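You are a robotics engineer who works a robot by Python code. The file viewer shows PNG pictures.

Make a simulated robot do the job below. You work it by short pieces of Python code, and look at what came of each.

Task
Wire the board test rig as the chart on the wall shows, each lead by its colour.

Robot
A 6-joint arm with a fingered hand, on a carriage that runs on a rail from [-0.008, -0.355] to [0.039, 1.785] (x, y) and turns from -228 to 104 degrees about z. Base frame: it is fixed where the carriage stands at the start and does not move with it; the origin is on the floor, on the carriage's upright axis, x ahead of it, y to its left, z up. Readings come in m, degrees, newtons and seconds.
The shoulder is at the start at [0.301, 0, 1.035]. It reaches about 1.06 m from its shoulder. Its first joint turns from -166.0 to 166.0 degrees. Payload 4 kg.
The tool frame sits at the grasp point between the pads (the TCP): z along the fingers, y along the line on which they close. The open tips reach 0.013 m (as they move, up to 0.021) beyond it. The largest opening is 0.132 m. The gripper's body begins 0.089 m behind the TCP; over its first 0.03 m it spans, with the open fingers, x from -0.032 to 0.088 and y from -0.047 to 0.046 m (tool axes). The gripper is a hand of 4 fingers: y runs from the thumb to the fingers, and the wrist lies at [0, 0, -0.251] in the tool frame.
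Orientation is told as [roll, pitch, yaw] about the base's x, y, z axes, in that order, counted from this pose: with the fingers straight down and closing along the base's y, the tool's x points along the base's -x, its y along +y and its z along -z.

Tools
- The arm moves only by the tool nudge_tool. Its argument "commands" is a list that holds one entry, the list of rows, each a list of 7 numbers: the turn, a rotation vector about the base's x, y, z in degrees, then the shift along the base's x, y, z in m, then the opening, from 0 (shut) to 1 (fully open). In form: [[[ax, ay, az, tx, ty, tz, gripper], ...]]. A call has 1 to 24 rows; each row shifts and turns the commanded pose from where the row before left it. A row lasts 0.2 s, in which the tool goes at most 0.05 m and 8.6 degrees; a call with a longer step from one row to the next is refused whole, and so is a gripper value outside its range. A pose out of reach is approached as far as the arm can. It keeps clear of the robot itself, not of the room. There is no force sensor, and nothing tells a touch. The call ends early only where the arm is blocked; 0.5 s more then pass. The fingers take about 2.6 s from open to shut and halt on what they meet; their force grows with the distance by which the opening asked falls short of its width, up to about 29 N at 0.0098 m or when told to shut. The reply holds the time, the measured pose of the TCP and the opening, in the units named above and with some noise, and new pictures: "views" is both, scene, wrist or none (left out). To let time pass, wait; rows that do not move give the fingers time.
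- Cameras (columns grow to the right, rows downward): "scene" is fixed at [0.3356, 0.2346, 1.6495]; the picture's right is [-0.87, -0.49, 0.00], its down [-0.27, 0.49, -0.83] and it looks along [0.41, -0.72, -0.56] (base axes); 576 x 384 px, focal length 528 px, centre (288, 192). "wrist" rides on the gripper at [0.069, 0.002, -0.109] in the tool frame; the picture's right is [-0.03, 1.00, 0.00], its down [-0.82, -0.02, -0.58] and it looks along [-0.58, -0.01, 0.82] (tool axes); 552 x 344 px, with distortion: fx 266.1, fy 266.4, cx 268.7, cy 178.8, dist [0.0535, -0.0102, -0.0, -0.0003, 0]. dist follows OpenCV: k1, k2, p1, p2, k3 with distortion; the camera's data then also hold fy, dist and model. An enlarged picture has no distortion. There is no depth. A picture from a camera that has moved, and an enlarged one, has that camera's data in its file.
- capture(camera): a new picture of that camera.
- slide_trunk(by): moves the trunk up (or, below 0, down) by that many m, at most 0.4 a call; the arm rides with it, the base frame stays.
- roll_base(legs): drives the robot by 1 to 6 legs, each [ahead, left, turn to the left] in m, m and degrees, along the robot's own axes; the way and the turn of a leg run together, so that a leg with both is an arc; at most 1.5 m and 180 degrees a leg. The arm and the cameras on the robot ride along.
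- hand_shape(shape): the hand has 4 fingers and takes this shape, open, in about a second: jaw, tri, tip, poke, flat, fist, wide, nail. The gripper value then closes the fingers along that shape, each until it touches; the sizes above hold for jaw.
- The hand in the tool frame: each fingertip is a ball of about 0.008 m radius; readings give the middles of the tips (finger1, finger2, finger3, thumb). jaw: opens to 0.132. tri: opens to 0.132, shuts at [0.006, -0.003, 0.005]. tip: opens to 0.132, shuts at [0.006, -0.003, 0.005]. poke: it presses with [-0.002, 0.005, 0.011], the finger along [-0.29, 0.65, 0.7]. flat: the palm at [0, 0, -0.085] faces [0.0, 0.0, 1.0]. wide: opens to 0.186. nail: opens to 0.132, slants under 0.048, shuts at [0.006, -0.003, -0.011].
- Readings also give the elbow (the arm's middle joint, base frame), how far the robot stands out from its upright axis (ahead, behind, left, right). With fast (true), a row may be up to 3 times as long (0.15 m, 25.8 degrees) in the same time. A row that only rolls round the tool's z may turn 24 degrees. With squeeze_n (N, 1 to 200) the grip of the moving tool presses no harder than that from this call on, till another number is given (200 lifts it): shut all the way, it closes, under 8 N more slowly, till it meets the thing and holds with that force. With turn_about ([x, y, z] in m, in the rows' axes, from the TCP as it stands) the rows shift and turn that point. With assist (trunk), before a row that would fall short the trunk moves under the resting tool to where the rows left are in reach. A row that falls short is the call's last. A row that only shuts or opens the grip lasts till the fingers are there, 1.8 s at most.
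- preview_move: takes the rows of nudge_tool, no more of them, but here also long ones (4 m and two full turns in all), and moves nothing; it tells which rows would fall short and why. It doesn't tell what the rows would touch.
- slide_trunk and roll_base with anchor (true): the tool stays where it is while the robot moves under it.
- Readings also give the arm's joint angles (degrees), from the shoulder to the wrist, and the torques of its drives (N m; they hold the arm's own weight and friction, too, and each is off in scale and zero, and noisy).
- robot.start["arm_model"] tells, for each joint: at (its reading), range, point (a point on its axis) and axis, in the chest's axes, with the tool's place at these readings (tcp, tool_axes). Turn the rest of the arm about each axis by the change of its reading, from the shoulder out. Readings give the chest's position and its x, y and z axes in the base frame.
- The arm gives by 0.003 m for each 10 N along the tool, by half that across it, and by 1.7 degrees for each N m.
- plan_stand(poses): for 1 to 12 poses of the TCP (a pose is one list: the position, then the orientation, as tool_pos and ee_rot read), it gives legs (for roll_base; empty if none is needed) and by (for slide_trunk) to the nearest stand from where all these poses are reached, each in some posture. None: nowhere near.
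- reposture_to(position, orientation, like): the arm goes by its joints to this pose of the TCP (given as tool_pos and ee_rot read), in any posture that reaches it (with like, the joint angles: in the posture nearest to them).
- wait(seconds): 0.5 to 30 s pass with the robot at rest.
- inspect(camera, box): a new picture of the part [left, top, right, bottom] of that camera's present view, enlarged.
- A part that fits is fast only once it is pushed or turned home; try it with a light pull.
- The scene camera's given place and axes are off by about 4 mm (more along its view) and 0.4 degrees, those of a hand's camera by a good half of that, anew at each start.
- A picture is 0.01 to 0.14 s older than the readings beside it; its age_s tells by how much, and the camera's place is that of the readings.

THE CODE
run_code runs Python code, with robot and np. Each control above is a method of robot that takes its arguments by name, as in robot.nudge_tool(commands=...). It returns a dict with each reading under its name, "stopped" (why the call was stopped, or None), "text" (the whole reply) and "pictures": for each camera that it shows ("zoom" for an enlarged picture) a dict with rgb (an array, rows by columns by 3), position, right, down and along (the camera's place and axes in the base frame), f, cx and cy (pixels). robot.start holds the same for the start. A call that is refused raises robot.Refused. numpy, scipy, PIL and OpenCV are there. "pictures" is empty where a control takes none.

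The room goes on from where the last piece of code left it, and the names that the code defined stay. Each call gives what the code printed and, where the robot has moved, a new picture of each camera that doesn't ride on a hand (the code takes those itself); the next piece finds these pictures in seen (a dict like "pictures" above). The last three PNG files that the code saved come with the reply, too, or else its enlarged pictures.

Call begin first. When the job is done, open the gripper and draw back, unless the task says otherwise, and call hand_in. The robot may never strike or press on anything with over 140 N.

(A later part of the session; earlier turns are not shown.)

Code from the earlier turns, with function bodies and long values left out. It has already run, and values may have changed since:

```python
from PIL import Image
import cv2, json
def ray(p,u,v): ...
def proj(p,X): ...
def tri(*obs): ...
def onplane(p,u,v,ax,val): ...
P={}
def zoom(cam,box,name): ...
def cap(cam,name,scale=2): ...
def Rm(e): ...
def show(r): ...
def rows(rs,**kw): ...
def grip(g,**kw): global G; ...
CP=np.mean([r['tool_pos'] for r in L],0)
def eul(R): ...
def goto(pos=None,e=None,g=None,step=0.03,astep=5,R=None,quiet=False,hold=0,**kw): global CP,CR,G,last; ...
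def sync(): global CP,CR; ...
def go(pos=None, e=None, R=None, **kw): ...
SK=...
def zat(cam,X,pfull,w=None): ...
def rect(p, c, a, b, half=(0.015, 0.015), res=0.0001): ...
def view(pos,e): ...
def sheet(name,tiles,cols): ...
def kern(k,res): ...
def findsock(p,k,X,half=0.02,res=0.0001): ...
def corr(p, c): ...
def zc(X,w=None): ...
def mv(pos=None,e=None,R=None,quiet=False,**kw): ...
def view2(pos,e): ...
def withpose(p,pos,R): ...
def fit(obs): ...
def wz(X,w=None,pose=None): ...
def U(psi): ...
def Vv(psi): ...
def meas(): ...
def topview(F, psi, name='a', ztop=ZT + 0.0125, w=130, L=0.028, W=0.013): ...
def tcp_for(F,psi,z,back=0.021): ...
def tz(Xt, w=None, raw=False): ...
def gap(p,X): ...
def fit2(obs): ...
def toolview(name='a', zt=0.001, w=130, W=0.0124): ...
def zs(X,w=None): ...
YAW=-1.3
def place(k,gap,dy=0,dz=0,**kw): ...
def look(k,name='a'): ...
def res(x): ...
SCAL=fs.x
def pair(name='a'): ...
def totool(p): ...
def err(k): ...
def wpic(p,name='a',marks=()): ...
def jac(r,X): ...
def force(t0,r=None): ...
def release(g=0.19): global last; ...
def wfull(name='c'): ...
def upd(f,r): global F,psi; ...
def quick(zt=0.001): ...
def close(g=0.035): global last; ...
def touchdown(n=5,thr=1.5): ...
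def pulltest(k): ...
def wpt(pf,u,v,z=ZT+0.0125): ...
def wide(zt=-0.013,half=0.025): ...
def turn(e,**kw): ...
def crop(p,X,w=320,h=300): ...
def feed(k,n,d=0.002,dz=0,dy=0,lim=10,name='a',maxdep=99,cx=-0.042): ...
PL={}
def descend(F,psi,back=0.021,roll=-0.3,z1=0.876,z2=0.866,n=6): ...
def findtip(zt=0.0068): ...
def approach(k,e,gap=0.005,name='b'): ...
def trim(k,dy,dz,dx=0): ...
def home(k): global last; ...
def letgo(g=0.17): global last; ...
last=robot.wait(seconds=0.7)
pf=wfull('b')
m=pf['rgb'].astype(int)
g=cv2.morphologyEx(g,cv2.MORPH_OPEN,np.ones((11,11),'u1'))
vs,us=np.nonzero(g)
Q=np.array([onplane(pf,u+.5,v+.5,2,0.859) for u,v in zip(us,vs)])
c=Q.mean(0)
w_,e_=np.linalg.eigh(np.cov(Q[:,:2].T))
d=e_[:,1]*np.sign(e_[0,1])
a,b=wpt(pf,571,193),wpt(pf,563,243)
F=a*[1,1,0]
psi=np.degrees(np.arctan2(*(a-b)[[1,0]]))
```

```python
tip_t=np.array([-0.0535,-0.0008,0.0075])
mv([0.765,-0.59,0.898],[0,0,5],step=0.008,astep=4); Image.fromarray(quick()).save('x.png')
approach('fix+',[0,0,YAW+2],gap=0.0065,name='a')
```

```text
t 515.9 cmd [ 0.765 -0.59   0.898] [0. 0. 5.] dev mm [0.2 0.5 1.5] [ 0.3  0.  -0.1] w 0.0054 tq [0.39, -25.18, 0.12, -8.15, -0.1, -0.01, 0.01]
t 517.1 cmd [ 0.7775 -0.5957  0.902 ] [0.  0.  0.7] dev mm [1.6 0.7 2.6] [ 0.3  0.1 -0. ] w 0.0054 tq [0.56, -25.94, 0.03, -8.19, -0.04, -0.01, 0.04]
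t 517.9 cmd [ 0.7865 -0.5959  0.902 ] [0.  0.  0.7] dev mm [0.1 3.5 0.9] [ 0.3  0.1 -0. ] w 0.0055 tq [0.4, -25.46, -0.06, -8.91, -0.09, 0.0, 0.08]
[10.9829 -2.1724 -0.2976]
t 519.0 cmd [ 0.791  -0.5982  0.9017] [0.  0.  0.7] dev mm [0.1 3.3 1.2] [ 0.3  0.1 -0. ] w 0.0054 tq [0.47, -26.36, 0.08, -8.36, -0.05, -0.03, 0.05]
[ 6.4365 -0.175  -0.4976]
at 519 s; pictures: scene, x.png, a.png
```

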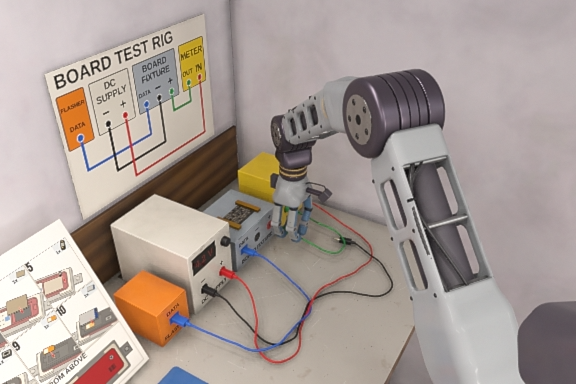

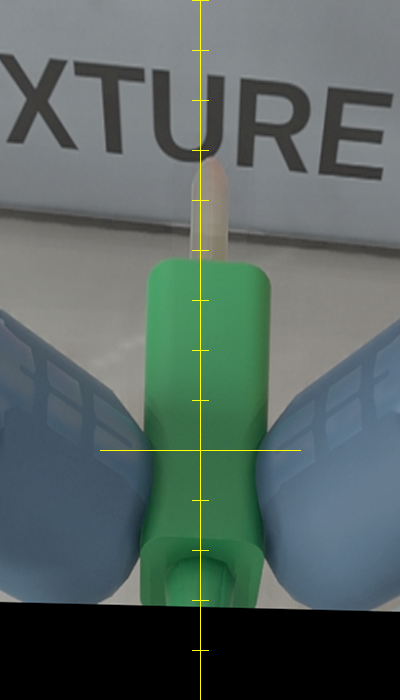

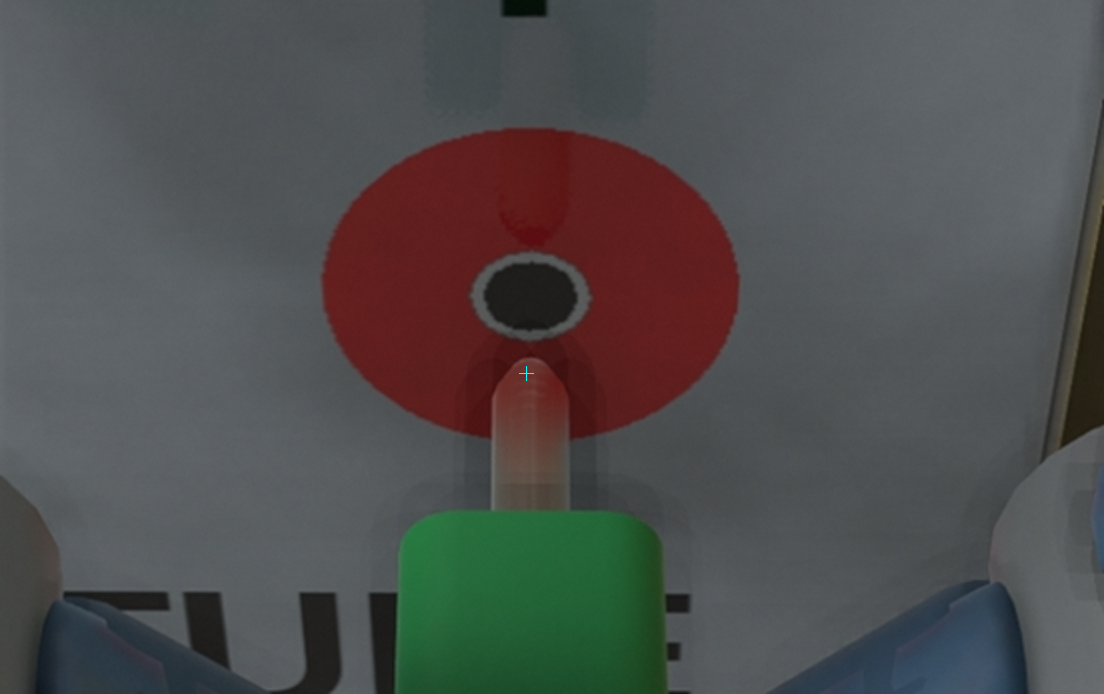

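```python
TQ0=np.array(last['joint torques']); feed('fix+',1,d=0.003,dz=0.0003,lim=4,name='x'); feed('fix+',4,lim=6)
```

```text
depth cmd -3.5 read -2.6 dev [0.9 2.9 1.7] [ 0.3  0.1 -0. ] F [0.  0.  0.2]
depth cmd -1.5 read -2.5 dev [-0.9  3.5  0.9] [ 0.3  0.1 -0. ] F [0.  0.1 0.4]
depth cmd 0.5 read -0.1 dev [-0.6  1.5  3.2] [ 0.3  0.1 -0. ] F [ 0.  -0.1 -0. ]
depth cmd 2.5 read 2.3 dev [-0.2  3.   2.7] [ 0.3  0.1 -0. ] F [-0.3  0.2  0.7]
depth cmd 4.5 read 3.8 dev [-0.6  2.1  2.1] [ 0.3  0.2 -0. ] F [ 2.6 -0.1  0.4]
at 522 s; pictures: scene, x.png, a.png
```

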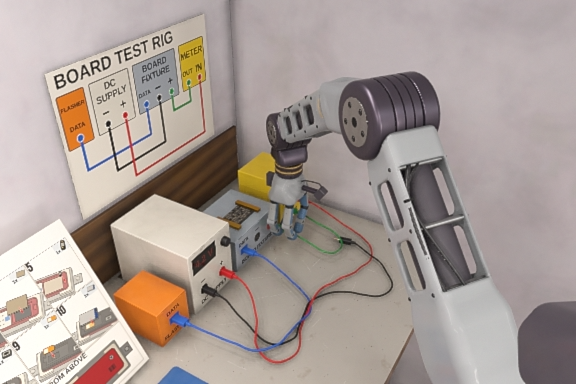

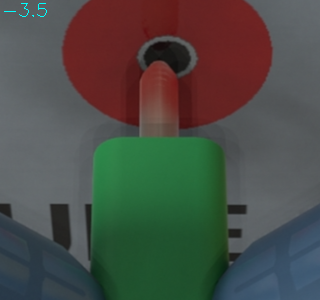

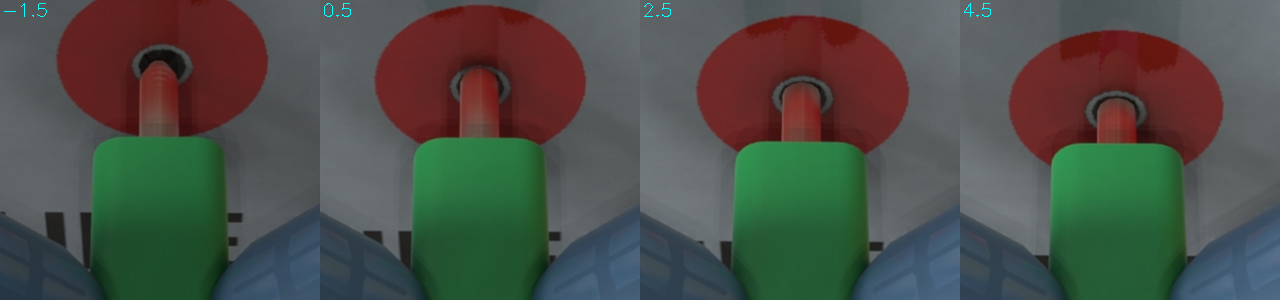

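```python
mv(CP+[0,0,-0.0006],quiet=True); home('fix+')
```

```text
depth cmd 6.5 read 5.1 dev [-1.3  2.5  2.8] [ 0.3  0.2 -0. ] F [4.2 0.1 0.1]
depth cmd 8.3 read 7.7 dev [-0.5  2.3  3.3] [0.2 0.1 0.1] F [ 2.9 -0.   0.7]
depth cmd 10.1 read 9.7 dev [-0.3  2.8  1.5] [ 0.4  0.1 -0. ] F [ 4.6 -0.1  0.4]
depth cmd 11.9 read 11.7 dev [-0.   3.8  1.7] [ 0.4  0.2 -0. ] F [6.1 0.1 0.4]
depth cmd 13.7 read 11.0 dev [-2.5  3.4  1.7] [ 0.4  0.2 -0. ] F [7.7 0.6 0.6]
depth cmd 15.5 read 11.9 dev [-3.4  2.5  3.6] [ 0.5  0.3 -0. ] F [10.6 -0.1  0.4]
depth cmd 17.3 read 15.9 dev [-1.2  3.4  0.3] [ 0.5  0.2 -0. ] F [9.2 0.1 0. ]
depth cmd 19.1 read 16.6 dev [-2.3  2.9  1. ] [ 0.5  0.2 -0. ] F [10.4 -1.7 -0.4]
depth cmd 20.9 read 16.8 dev [-3.9  3.   1. ] [ 0.5  0.3 -0. ] F [13.3 -1.9 -0.3]
depth cmd 22.7 read 17.2 dev [-5.3  3.   2.4] [ 0.5  0.5 -0. ] F [19.3 -2.  -1.2]
depth cmd 24.5 read 17.5 dev [-6.8  3.6  2.4] [ 0.5  0.6 -0.1] F [24.5 -0.7 -1.3]
limit
at 532 s; pictures: scene, x.png, a.png
```

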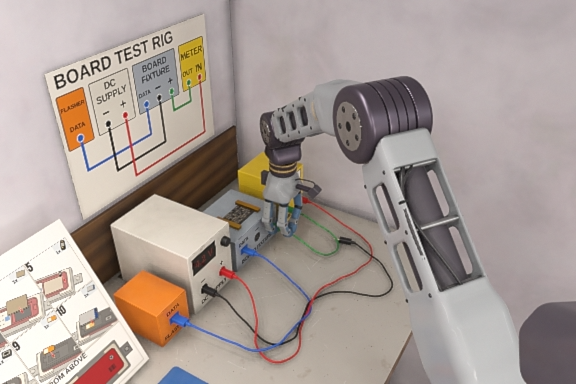

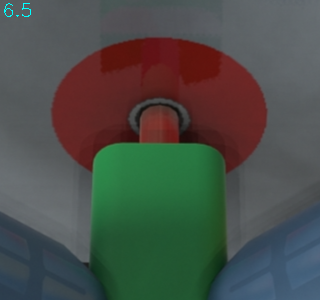

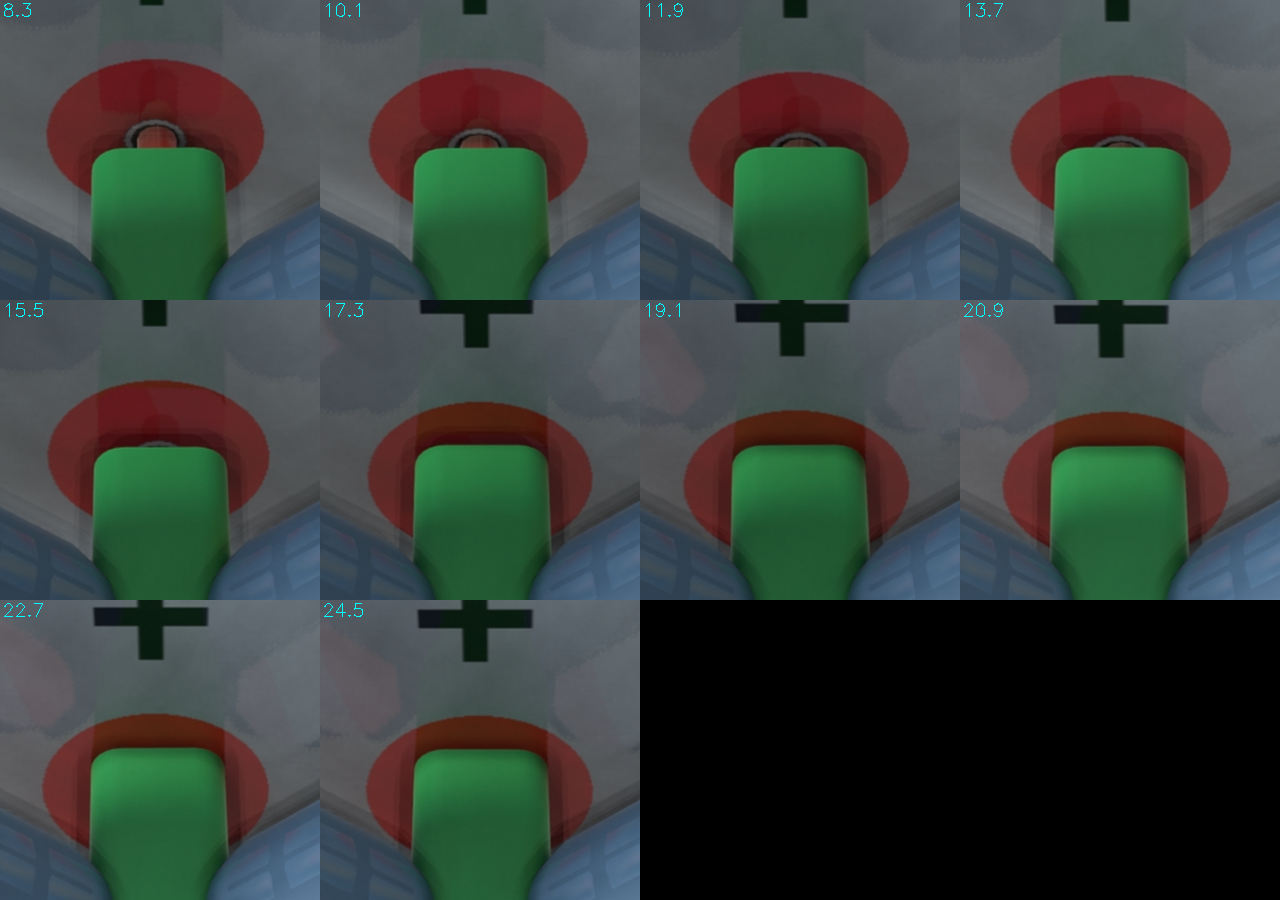

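```python
pulltest('fix+'); letgo()
F,psi=PL['blkR']; mv(tcp_for(F,psi,0.94)-[0,0.0025,0],[0,0,psi],step=0.02); mv(tcp_for(F,psi,0.888)-[0,0.0025,0],step=0.012); topview(F,psi,W=0.0124)
```

```text
pull [9.8 0.8 2. ] 15.8
pull [ 7.  -0.   1.9] 15.6
pull [0.8 2.1 2.5] 16.6
pull [-2.3  2.6  3.2] 16.5
[1.7 3.3 1.4]
t 537.4 cmd [ 0.8079 -0.5985  0.9034] [0.  0.  0.7] dev mm [2.2 4.3 1.8] [0.3 0.  0.1] w 0.0235 tq [0.63, -26.22, -0.07, -9.16, -0.12, 0.18, 0.09]
t 539.0 cmd [ 0.7899 -0.5985  0.9434] [0.  0.  0.7] dev mm [-0.3  4.4  4.3] [0.3 0.  0.1] w 0.0235 tq [0.65, -25.76, -0.05, -9.11, -0.1, 0.13, 0.0]
t 541.0 cmd [ 0.6636 -0.674   0.94  ] [0.  0.  3.5] dev mm [-0.2  2.7  2.5] [ 0.5 -0.1 -0.3] w 0.0235 tq [-0.12, -23.28, -0.04, -9.13, -0.13, 0.16, 0.09]
t 542.4 cmd [ 0.6636 -0.674   0.888 ] [0.  0.  3.5] dev mm [1.  3.9 1.4] [ 0.5  0.  -0.3] w 0.0235 tq [0.13, -24.71, -0.2, -7.86, -0.12, 0.0, 0.09]
at 542 s; pictures: scene, x.png, a.png
```

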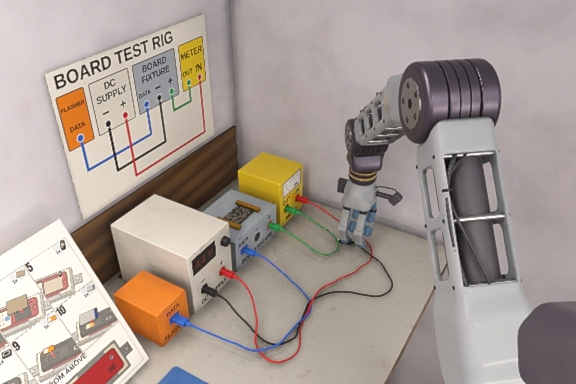

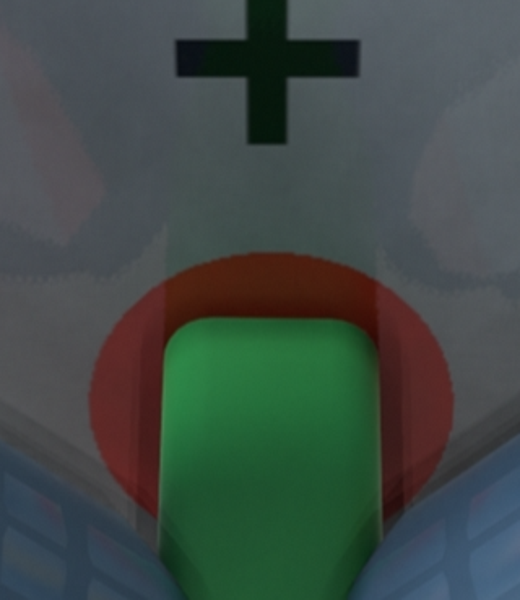

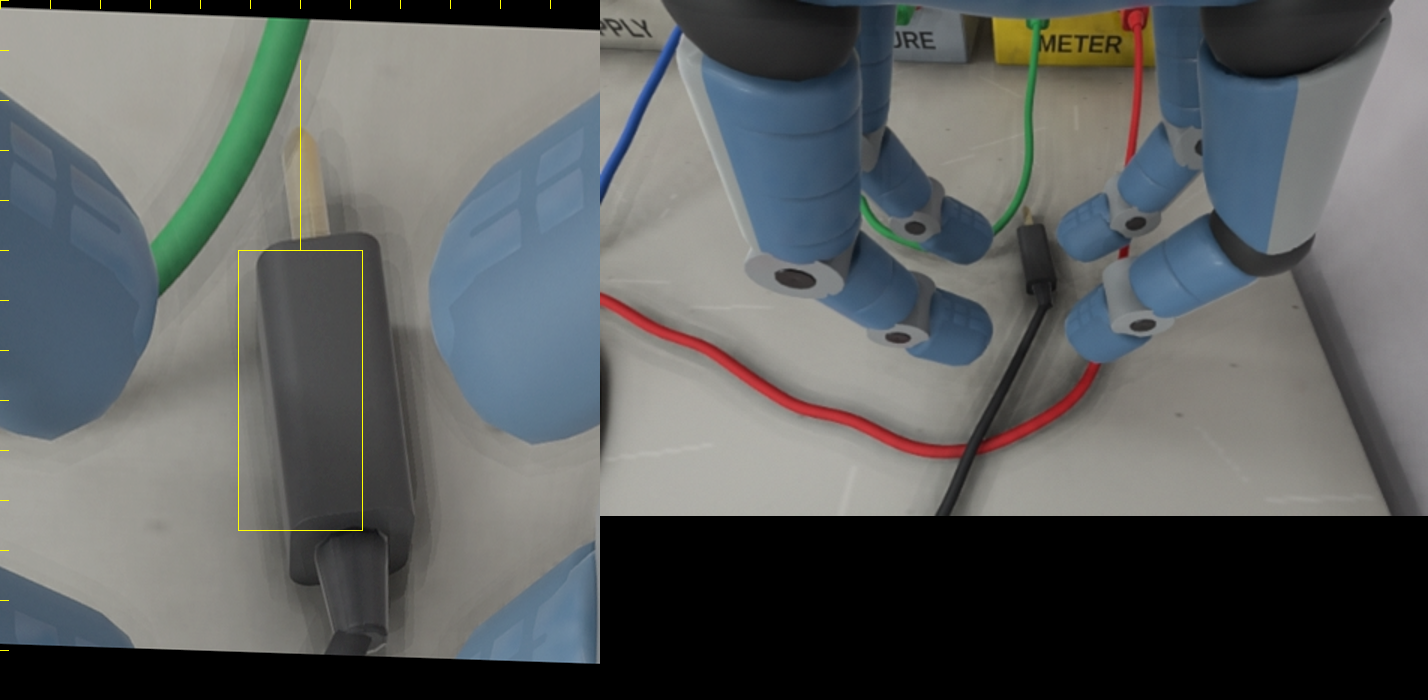

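```python
upd((317,238),(352,515)); d=np.array([0.0005,0.003,0])
mv(tcp_for(F,psi,0.878,0.0205)-d,[-0.3,6,psi],step=0.005); mv([CP[0],CP[1],0.867],step=0.004); touchdown(6,thr=1.8); toolview('a',zt=-0.001)
```

```text
[ 0.7039 -0.6708  0.    ] 10.675129819730488
t 543.4 cmd [ 0.6655 -0.6809  0.878 ] [-0.3  6.  10.7] dev mm [0.5 4.9 3.8] [ 0.5  0.3 -0.3] w 0.0235 tq [0.47, -25.47, 0.0, -8.38, -0.23, 0.2, 0.08]
t 544.4 cmd [ 0.6655 -0.6809  0.867 ] [-0.3  6.  10.7] dev mm [-0.   3.3  2.3] [ 0.5  0.3 -0.3] w 0.0235 tq [0.44, -26.1, -0.21, -8.0, -0.18, 0.08, 0.11]
z 0.866 0.8694 [ 0.2  0.3 -0.9]
z 0.865 0.8685 [ 0.4 -0.1 -1.9]
at 545 s; pictures: scene, a.png
```

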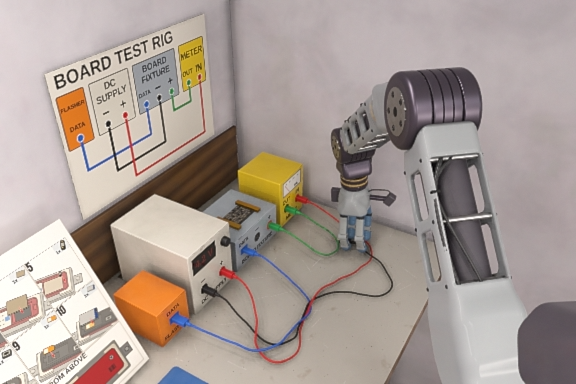

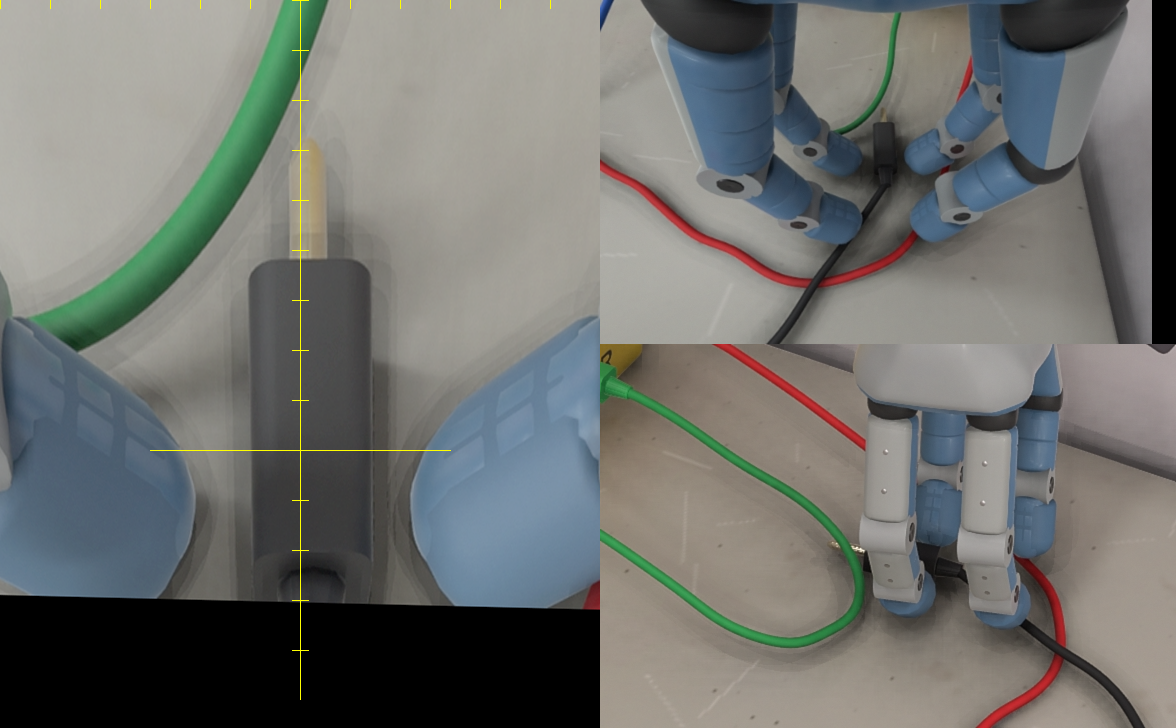

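```python
mv(CP+[0,0,0.003]-0.0008*Vv(psi),[-0.3,9,psi]); mv(CP+[0,0,-0.002]); touchdown(5,thr=2.2); toolview('a',zt=-0.001)
```

```text
t 546.0 cmd [ 0.6657 -0.6817  0.868 ] [-0.3  9.  10.7] dev mm [-0.5  3.3  2.2] [ 0.3 -0.2 -0.1] w 0.0235 tq [0.31, -25.52, 0.05, -7.96, -0.16, 0.07, 0.09]
t 546.5 cmd [ 0.6657 -0.6817  0.866 ] [-0.3  9.  10.7] dev mm [-0.5  3.1  1.3] [ 0.3 -0.2 -0.1] w 0.0235 tq [0.54, -25.84, -0.11, -7.72, -0.23, 0.08, 0.09]
z 0.865 0.8676 [-0.   0.6 -0.1]
z 0.864 0.8674 [ 0.   0.8 -2.5]
at 548 s; pictures: scene, a.png
```

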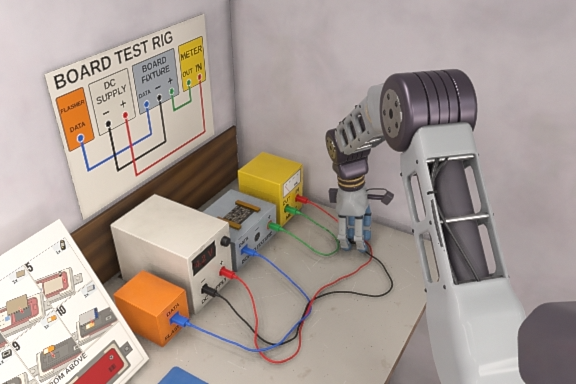

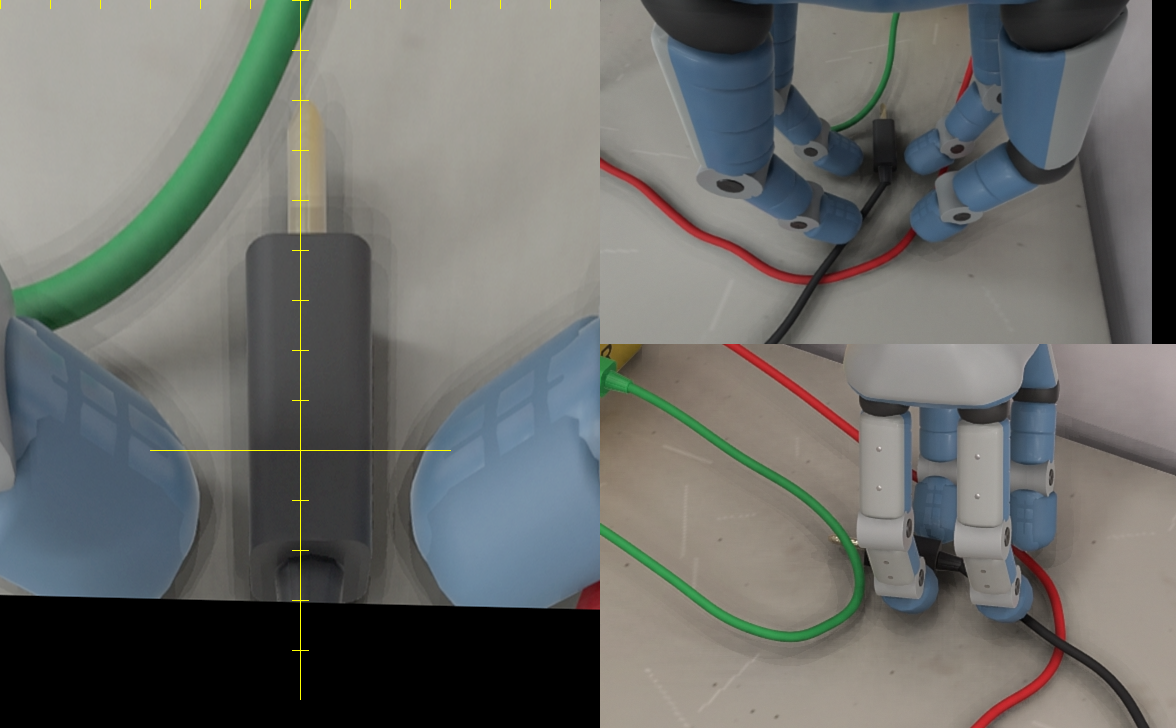

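```python
mv(CP+[0,0,0.0015],quiet=True); mv(CP-0.002*U(psi)-0.0004*Vv(psi),quiet=True); mv(CP+[0,0,-0.0015]); close(0.035); wfull('b')
pos,R=meas(); print('pad',pos+R@[-0.018,0,0.005])
```

```text
t 550.3 cmd [ 0.6638 -0.6825  0.864 ] [-0.3  9.  10.7] dev mm [0.2 3.9 3.5] [ 0.4 -0.3 -0.1] w 0.0236 tq [-0.08, -23.95, 0.04, -7.52, -0.08, 0.19, 0.07]
0.0077 [[0.0183, 0.0057, 0.0018], [-0.0184, 0.0121, 0.0052], [-0.0187, -0.0117, 0.0051], [0.0188, -0.007, 0.003]]
t 554.2 cmd [ 0.6638 -0.6825  0.894 ] [-0.3  9.  10.7] dev mm [0.1 2.5 2.6] [ 0.3 -0.2 -0.1] w 0.0081 tq [0.3, -25.46, -0.08, -8.33, -0.23, 0.19, 0.11]
[[0.0182, 0.0035, 0.0028], [-0.0184, 0.0121, 0.0052], [-0.0187, -0.0117, 0.0051], [0.0188, -0.007, 0.003]]
pad [ 0.6806 -0.6769  0.8889]
at 554 s; pictures: scene, a.png, b.png
```

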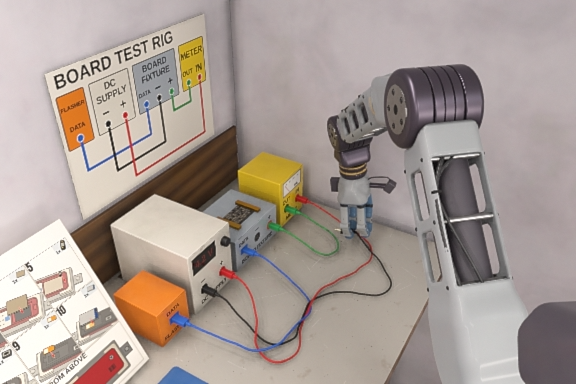

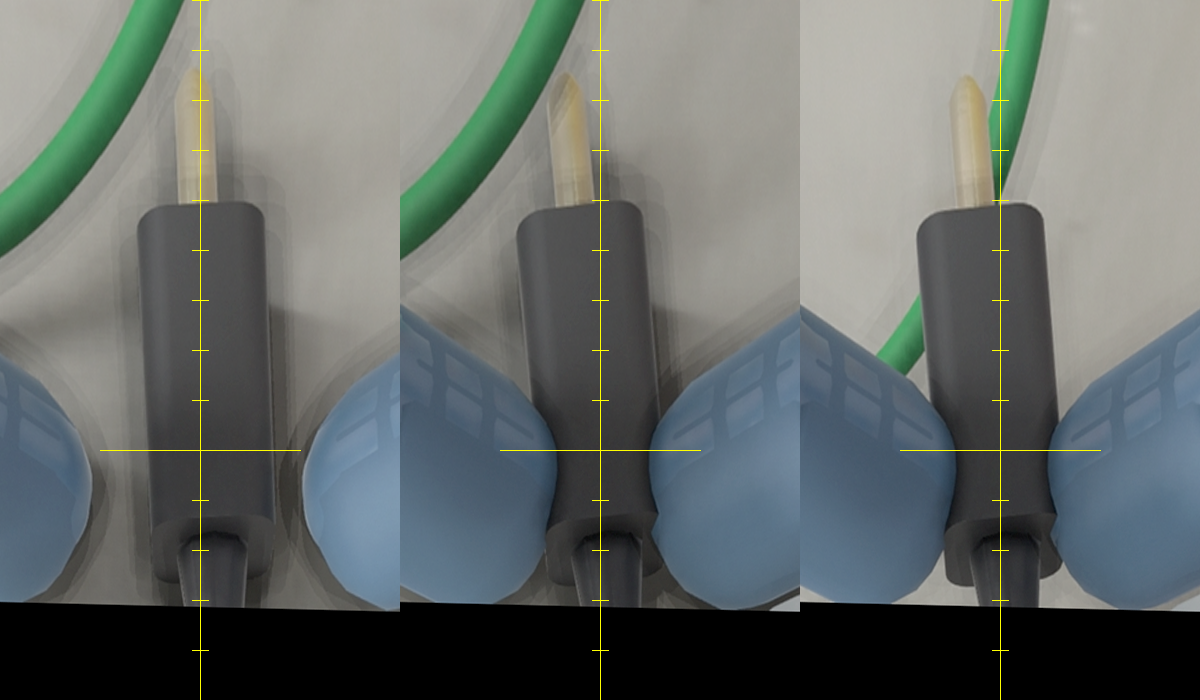

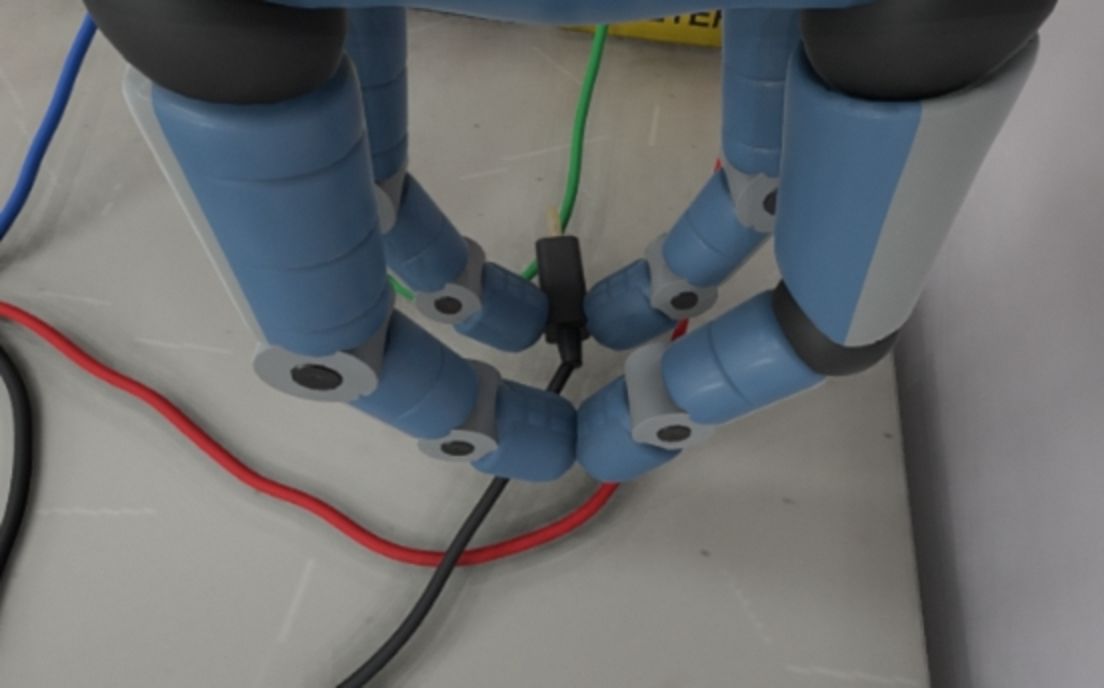

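```python
tip_t=np.array([-0.055,0.0032,0.001])
mv([0.675,-0.62,0.905],[0,9,5],step=0.01); mv([0.72,-0.552,0.905],[0,9,-2],step=0.01); mv([0.765,-0.547,0.902],[0,9,-4.5],step=0.008); toolview('a',zt=0.001)
```

```text
t 556.1 cmd [ 0.675 -0.62   0.905] [0. 9. 5.] dev mm [0.2 5.1 3.8] [ 0.  -0.1 -0. ] w 0.0081 tq [1.04, -22.95, 0.0, -8.51, -0.12, 0.28, 0.0]
t 558.3 cmd [ 0.72  -0.552  0.905] [ 0.  9. -2.] dev mm [-0.5  3.9  1.5] [ 0.2 -0.1 -0.2] w 0.0081 tq [0.26, -23.53, 0.06, -7.77, -0.08, 0.28, 0.03]
t 559.9 cmd [ 0.765 -0.547  0.902] [-0.   9.  -4.5] dev mm [-0.5  3.6  1.3] [ 0.2  0.2 -0. ] w 0.0081 tq [0.79, -25.39, 0.01, -8.25, -0.07, 0.17, 0.02]
at 560 s; pictures: scene, a.png
```

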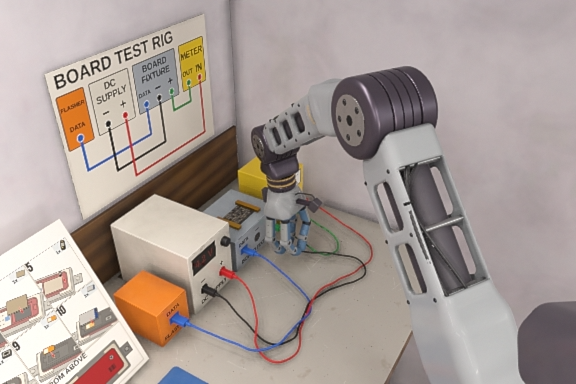

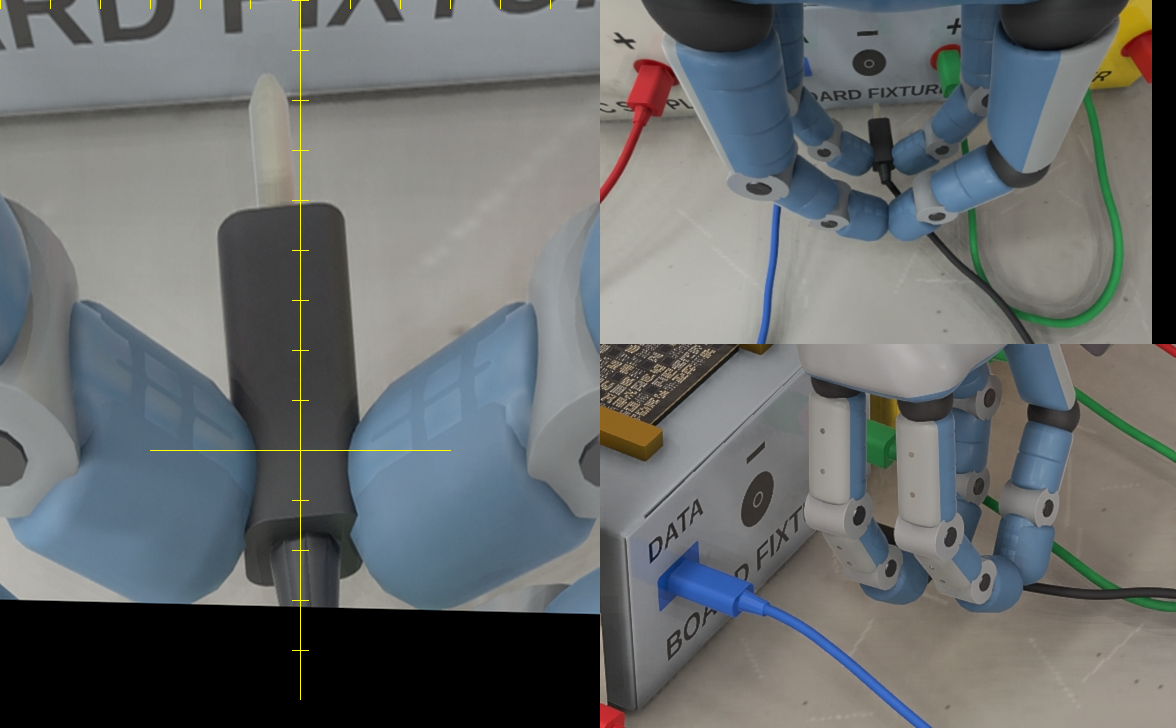

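```python
print('fixture top',onplane(P['f'] if False else corr(P['f'],SCAL),80,290,0,0.8542),onplane(corr(P['f'],SCAL),322,62,0,0.8505))
approach('fix-',[0,8,-4.8],gap=0.0065,name='a')
```

```text
fixture top [ 0.8542 -0.4624  0.9336] [ 0.8505 -0.6238  0.9335]
t 560.8 cmd [ 0.7782 -0.5423  0.903 ] [ 0.   8.  -4.8] dev mm [-1.   2.4  2. ] [ 0.4 -0.   0. ] w 0.0081 tq [0.29, -24.83, 0.23, -8.45, -0.04, 0.13, 0.04]
t 561.5 cmd [ 0.7872 -0.5425  0.903 ] [ 0.   8.  -4.8] dev mm [-0.2  2.   3.3] [ 0.4 -0.   0. ] w 0.0081 tq [0.68, -25.45, 0.11, -8.37, -0.09, 0.26, 0.09]
[11.2788 -2.7368 -1.8315]
t 562.3 cmd [ 0.7919 -0.5453  0.9018] [ 0.   8.  -4.8] dev mm [0.5 4.4 2.5] [ 0.4 -0.   0. ] w 0.0081 tq [0.38, -26.28, -0.17, -8.33, -0.15, 0.23, 0.1]
[ 5.8507 -1.5596 -0.5315]
at 562 s; pictures: scene, a.png
```

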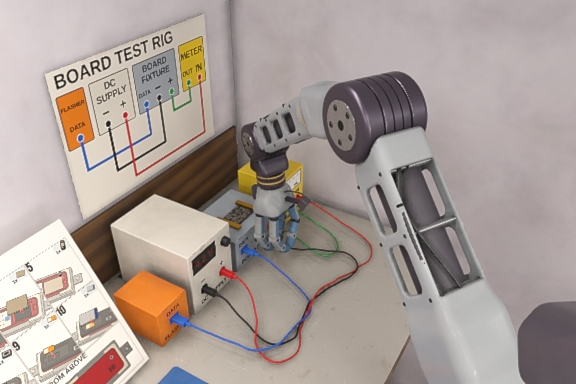

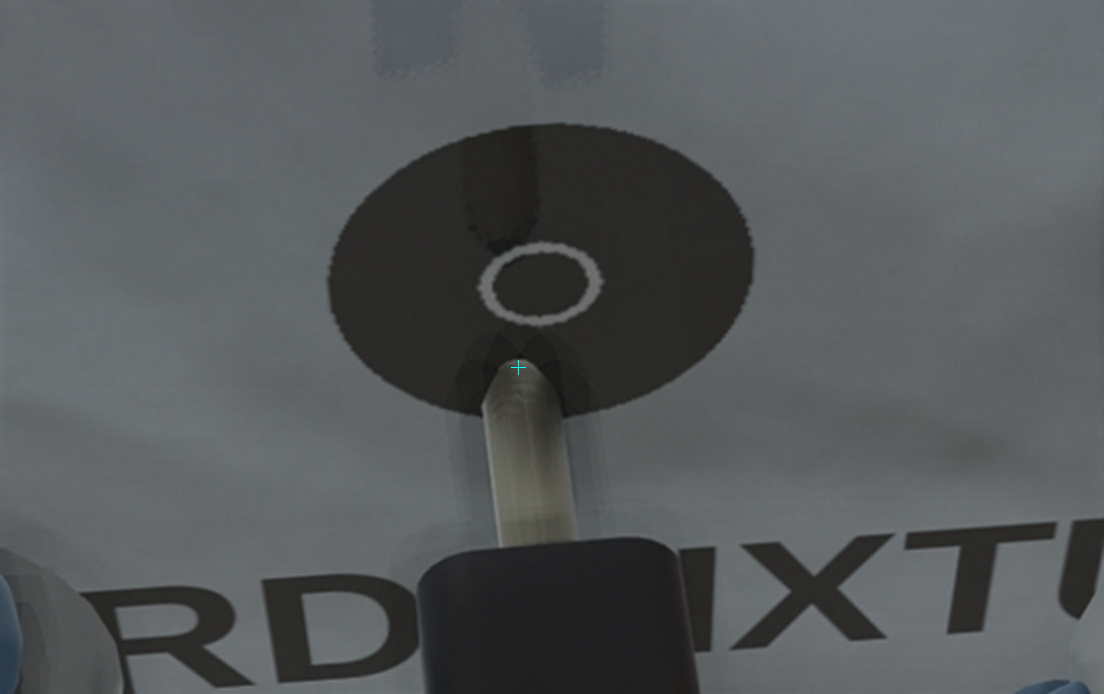

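```python
trim('fix-',-1.4,1.8,0.5)
```

```text
t 562.8 cmd [ 0.7924 -0.5467  0.9036] [ 0.   8.  -4.8] dev mm [-0.7  4.8  2.8] [ 0.4 -0.1  0. ] w 0.0081 tq [0.55, -26.07, 0.02, -8.47, -0.13, 0.23, 0.11]
[ 6.5197 -0.843  -3.5263]
at 563 s; pictures: scene, a.png
```

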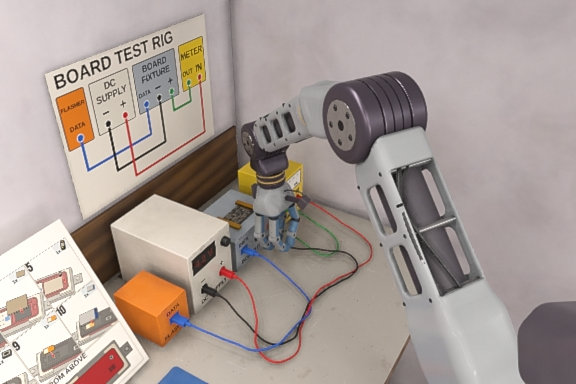

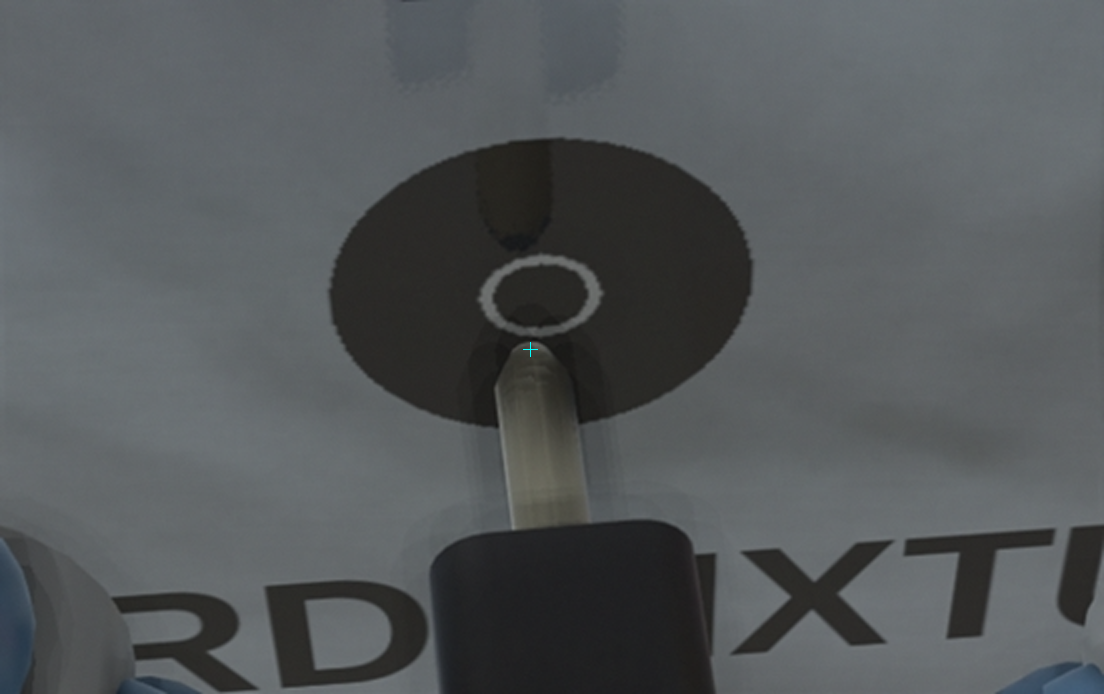

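```python
TQ0=np.array(last['joint torques']); feed('fix-',1,d=0.002,dy=-0.0008,lim=4,name='x'); feed('fix-',4,lim=6)
```

```text
depth cmd -3.7 read -3.7 dev [0.1 3.5 1.7] [ 0.4 -0.1  0. ] F [0.  0.3 0.1]
depth cmd -1.7 read -0.3 dev [1.5 3.6 3. ] [ 0.4 -0.1  0. ] F [-0.1  0.3  0. ]
depth cmd 0.3 read 1.3 dev [1.1 4.6 1.1] [ 0.4 -0.   0. ] F [ 0.7 -0.3  0.6]
depth cmd 2.3 read 1.5 dev [-0.7  4.4  2.3] [ 0.4 -0.   0. ] F [ 1.9 -0.3 -0.1]
depth cmd 4.3 read 4.1 dev [-0.1  3.9  2.1] [ 0.4 -0.   0. ] F [ 3.6 -0.3 -0.3]
at 566 s; pictures: scene, x.png, a.png
```

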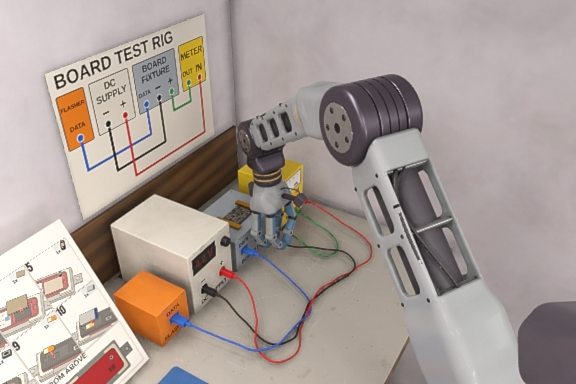

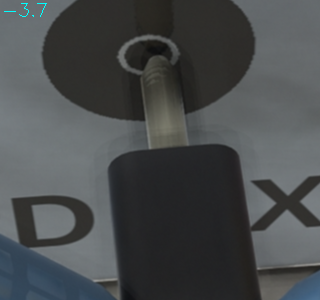

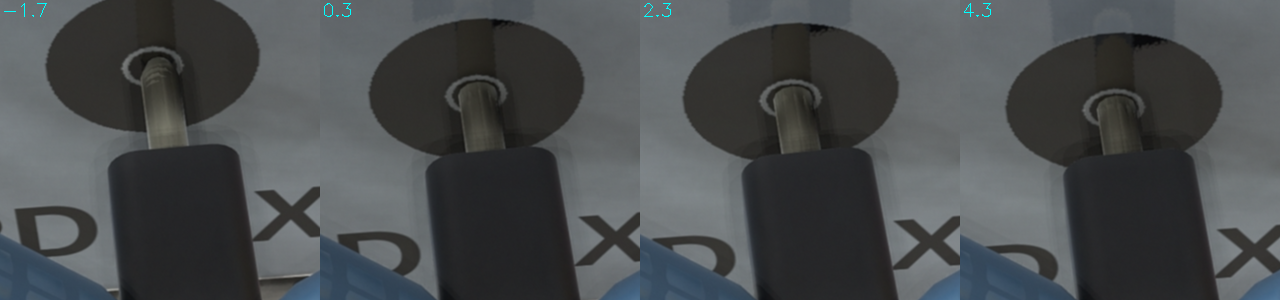

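```python
home('fix-'); pos,R=meas(); p=zs(pos+R@[-0.03,0.0,-0.04],110); Image.fromarray(p['rgb']).resize((1152,768),Image.BICUBIC).save('c.png')
```

```text
depth cmd 6.3 read 4.7 dev [-1.5  4.3  2.5] [0.4 0.1 0. ] F [ 3.4 -0.1 -0.3]
depth cmd 8.1 read 6.8 dev [-1.2  4.7  3.2] [ 0.4 -0.   0. ] F [ 3.  -0.7  0. ]
depth cmd 9.9 read 8.2 dev [-1.6  3.1  0.8] [0.5 0.1 0. ] F [ 6.  -1.6  0.4]
depth cmd 11.7 read 8.9 dev [-2.7  4.   2.2] [0.4 0.1 0. ] F [ 6.8 -1.  -0.1]
depth cmd 13.5 read 11.9 dev [-1.5  4.4  1.9] [ 0.6  0.2 -0.1] F [10.3 -1.5 -0.2]
depth cmd 15.3 read 11.1 dev [-4.   5.2  0.9] [ 0.6  0.2 -0.1] F [11.1 -0.9  0.9]
depth cmd 17.1 read 13.9 dev [-3.1  3.9  2.1] [0.6 0.2 0. ] F [10.2 -2.1  0.7]
depth cmd 18.9 read 14.8 dev [-3.9  5.3  2. ] [0.6 0.2 0. ] F [11.1 -2.9  0.4]
depth cmd 20.7 read 15.2 dev [-5.3  5.2  1.5] [0.6 0.3 0. ] F [15.2 -3.8 -0.3]
depth cmd 22.5 read 15.7 dev [-6.6  5.2  2.5] [ 0.7  0.4 -0.1] F [19.3 -2.6  0.2]
depth cmd 24.3 read 16.6 dev [-7.5  4.2  1.8] [0.7 0.8 0. ] F [22.5 -3.7  0.6]
limit
at 587 s; pictures: scene, x.png, a.png, c.png
```

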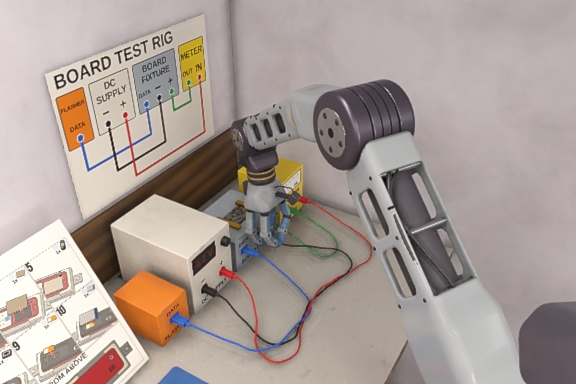

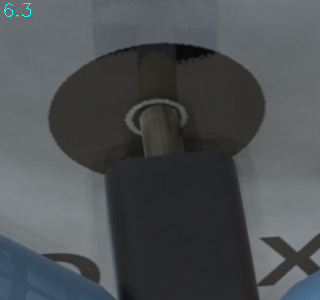

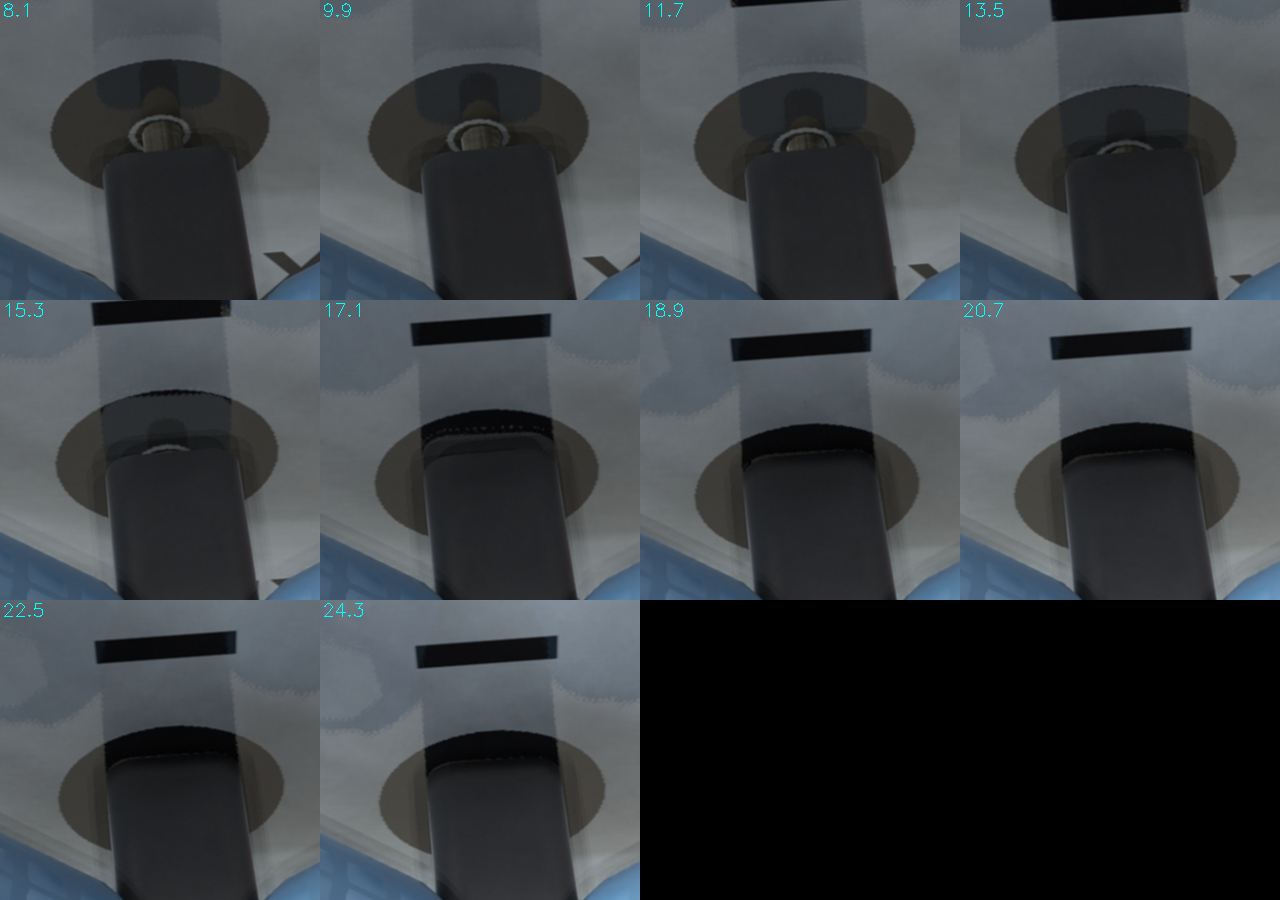

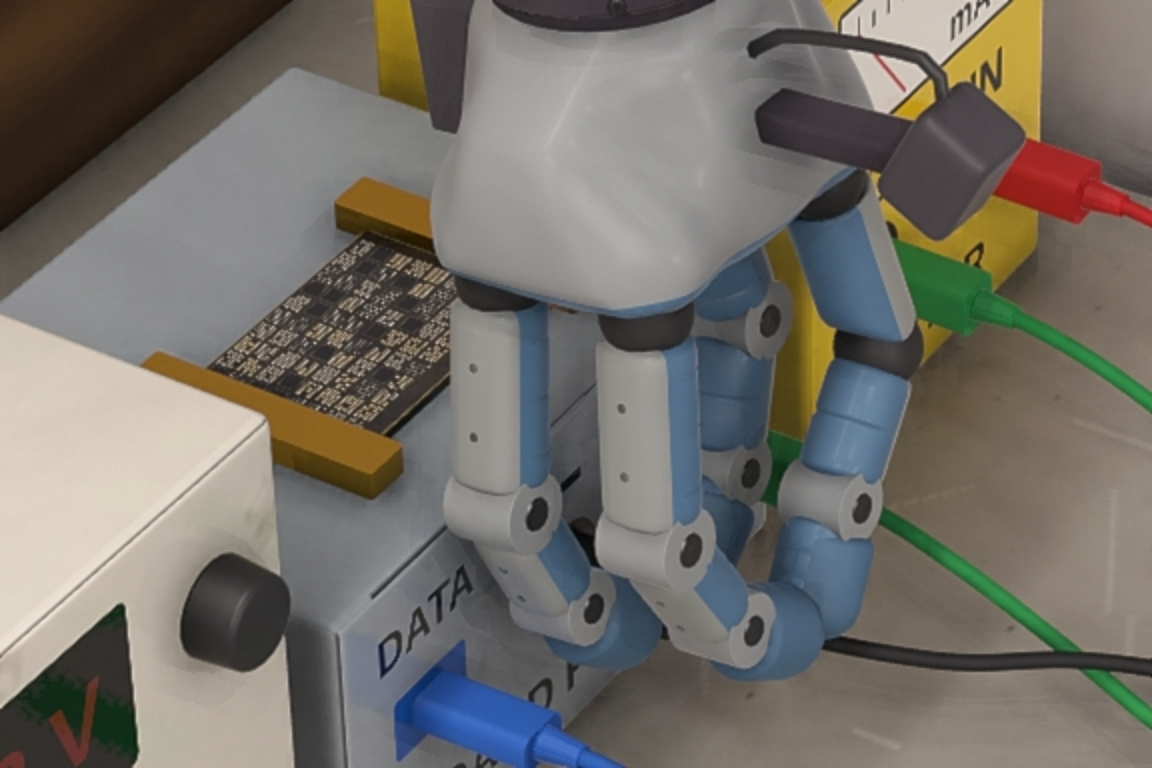

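```python
pulltest('fix-'); letgo()
mv([0.76,-0.55,1.0],[0,0,YAW],step=0.02); grip(0.6); last=robot.wait(seconds=0.5)
T=[]
for ks_,y in((('in','out'),-0.68),(('fix+','fix-'),-0.57),(('data',),-0.495),(('sup+','sup-'),-0.382),(('flash',),-0.27)):
    mv([0.765,y-0.003,0.975],[0,8,YAW],step=0.025,quiet=True); last=robot.wait(seconds=0.5)
    for k in ks_:
        p=wz(SK[k]-0.012*U(YAW),None,meas()); t=p['rgb'][::-1,::-1][:,96:456].copy(); t=np.clip(255*(t/255.)**0.7,0,255).astype('u1'); cv2.putText(t,k,(4,20),0,0.7,(0,255,255),2); T.append(t)
sheet('a',T,4)
```

```text
pull [ 7.7 -1.8  1.3] 16.6
pull [ 1.4 -0.4  2.2] 15.2
pull [-2.5 -1.4  1.9] 14.9
[ 4.8 -3.7  1.1]
t 595.8 cmd [ 0.8099 -0.5479  0.9056] [ 0.   8.  -4.8] dev mm [1.  4.9 3.2] [ 0.4 -0.2 -0.1] w 0.0223 tq [0.46, -26.43, 0.15, -8.58, -0.1, 0.14, 0.05]
t 597.6 cmd [ 0.7919 -0.5479  0.9456] [ 0.   8.  -4.8] dev mm [-0.2  3.9  2.6] [ 0.4 -0.2 -0.1] w 0.0223 tq [0.28, -24.64, -0.22, -8.99, -0.14, 0.24, 0.05]
t 598.7 cmd [ 0.76 -0.55  1.  ] [ 0.   0.  -1.3] dev mm [-0.8  5.4  2.9] [ 0.2 -0.3  0.2] w 0.0223 tq [0.42, -20.81, -0.06, -9.23, 0.0, 0.04, 0.04]
at 610 s; pictures: scene, x.png, a.png
```

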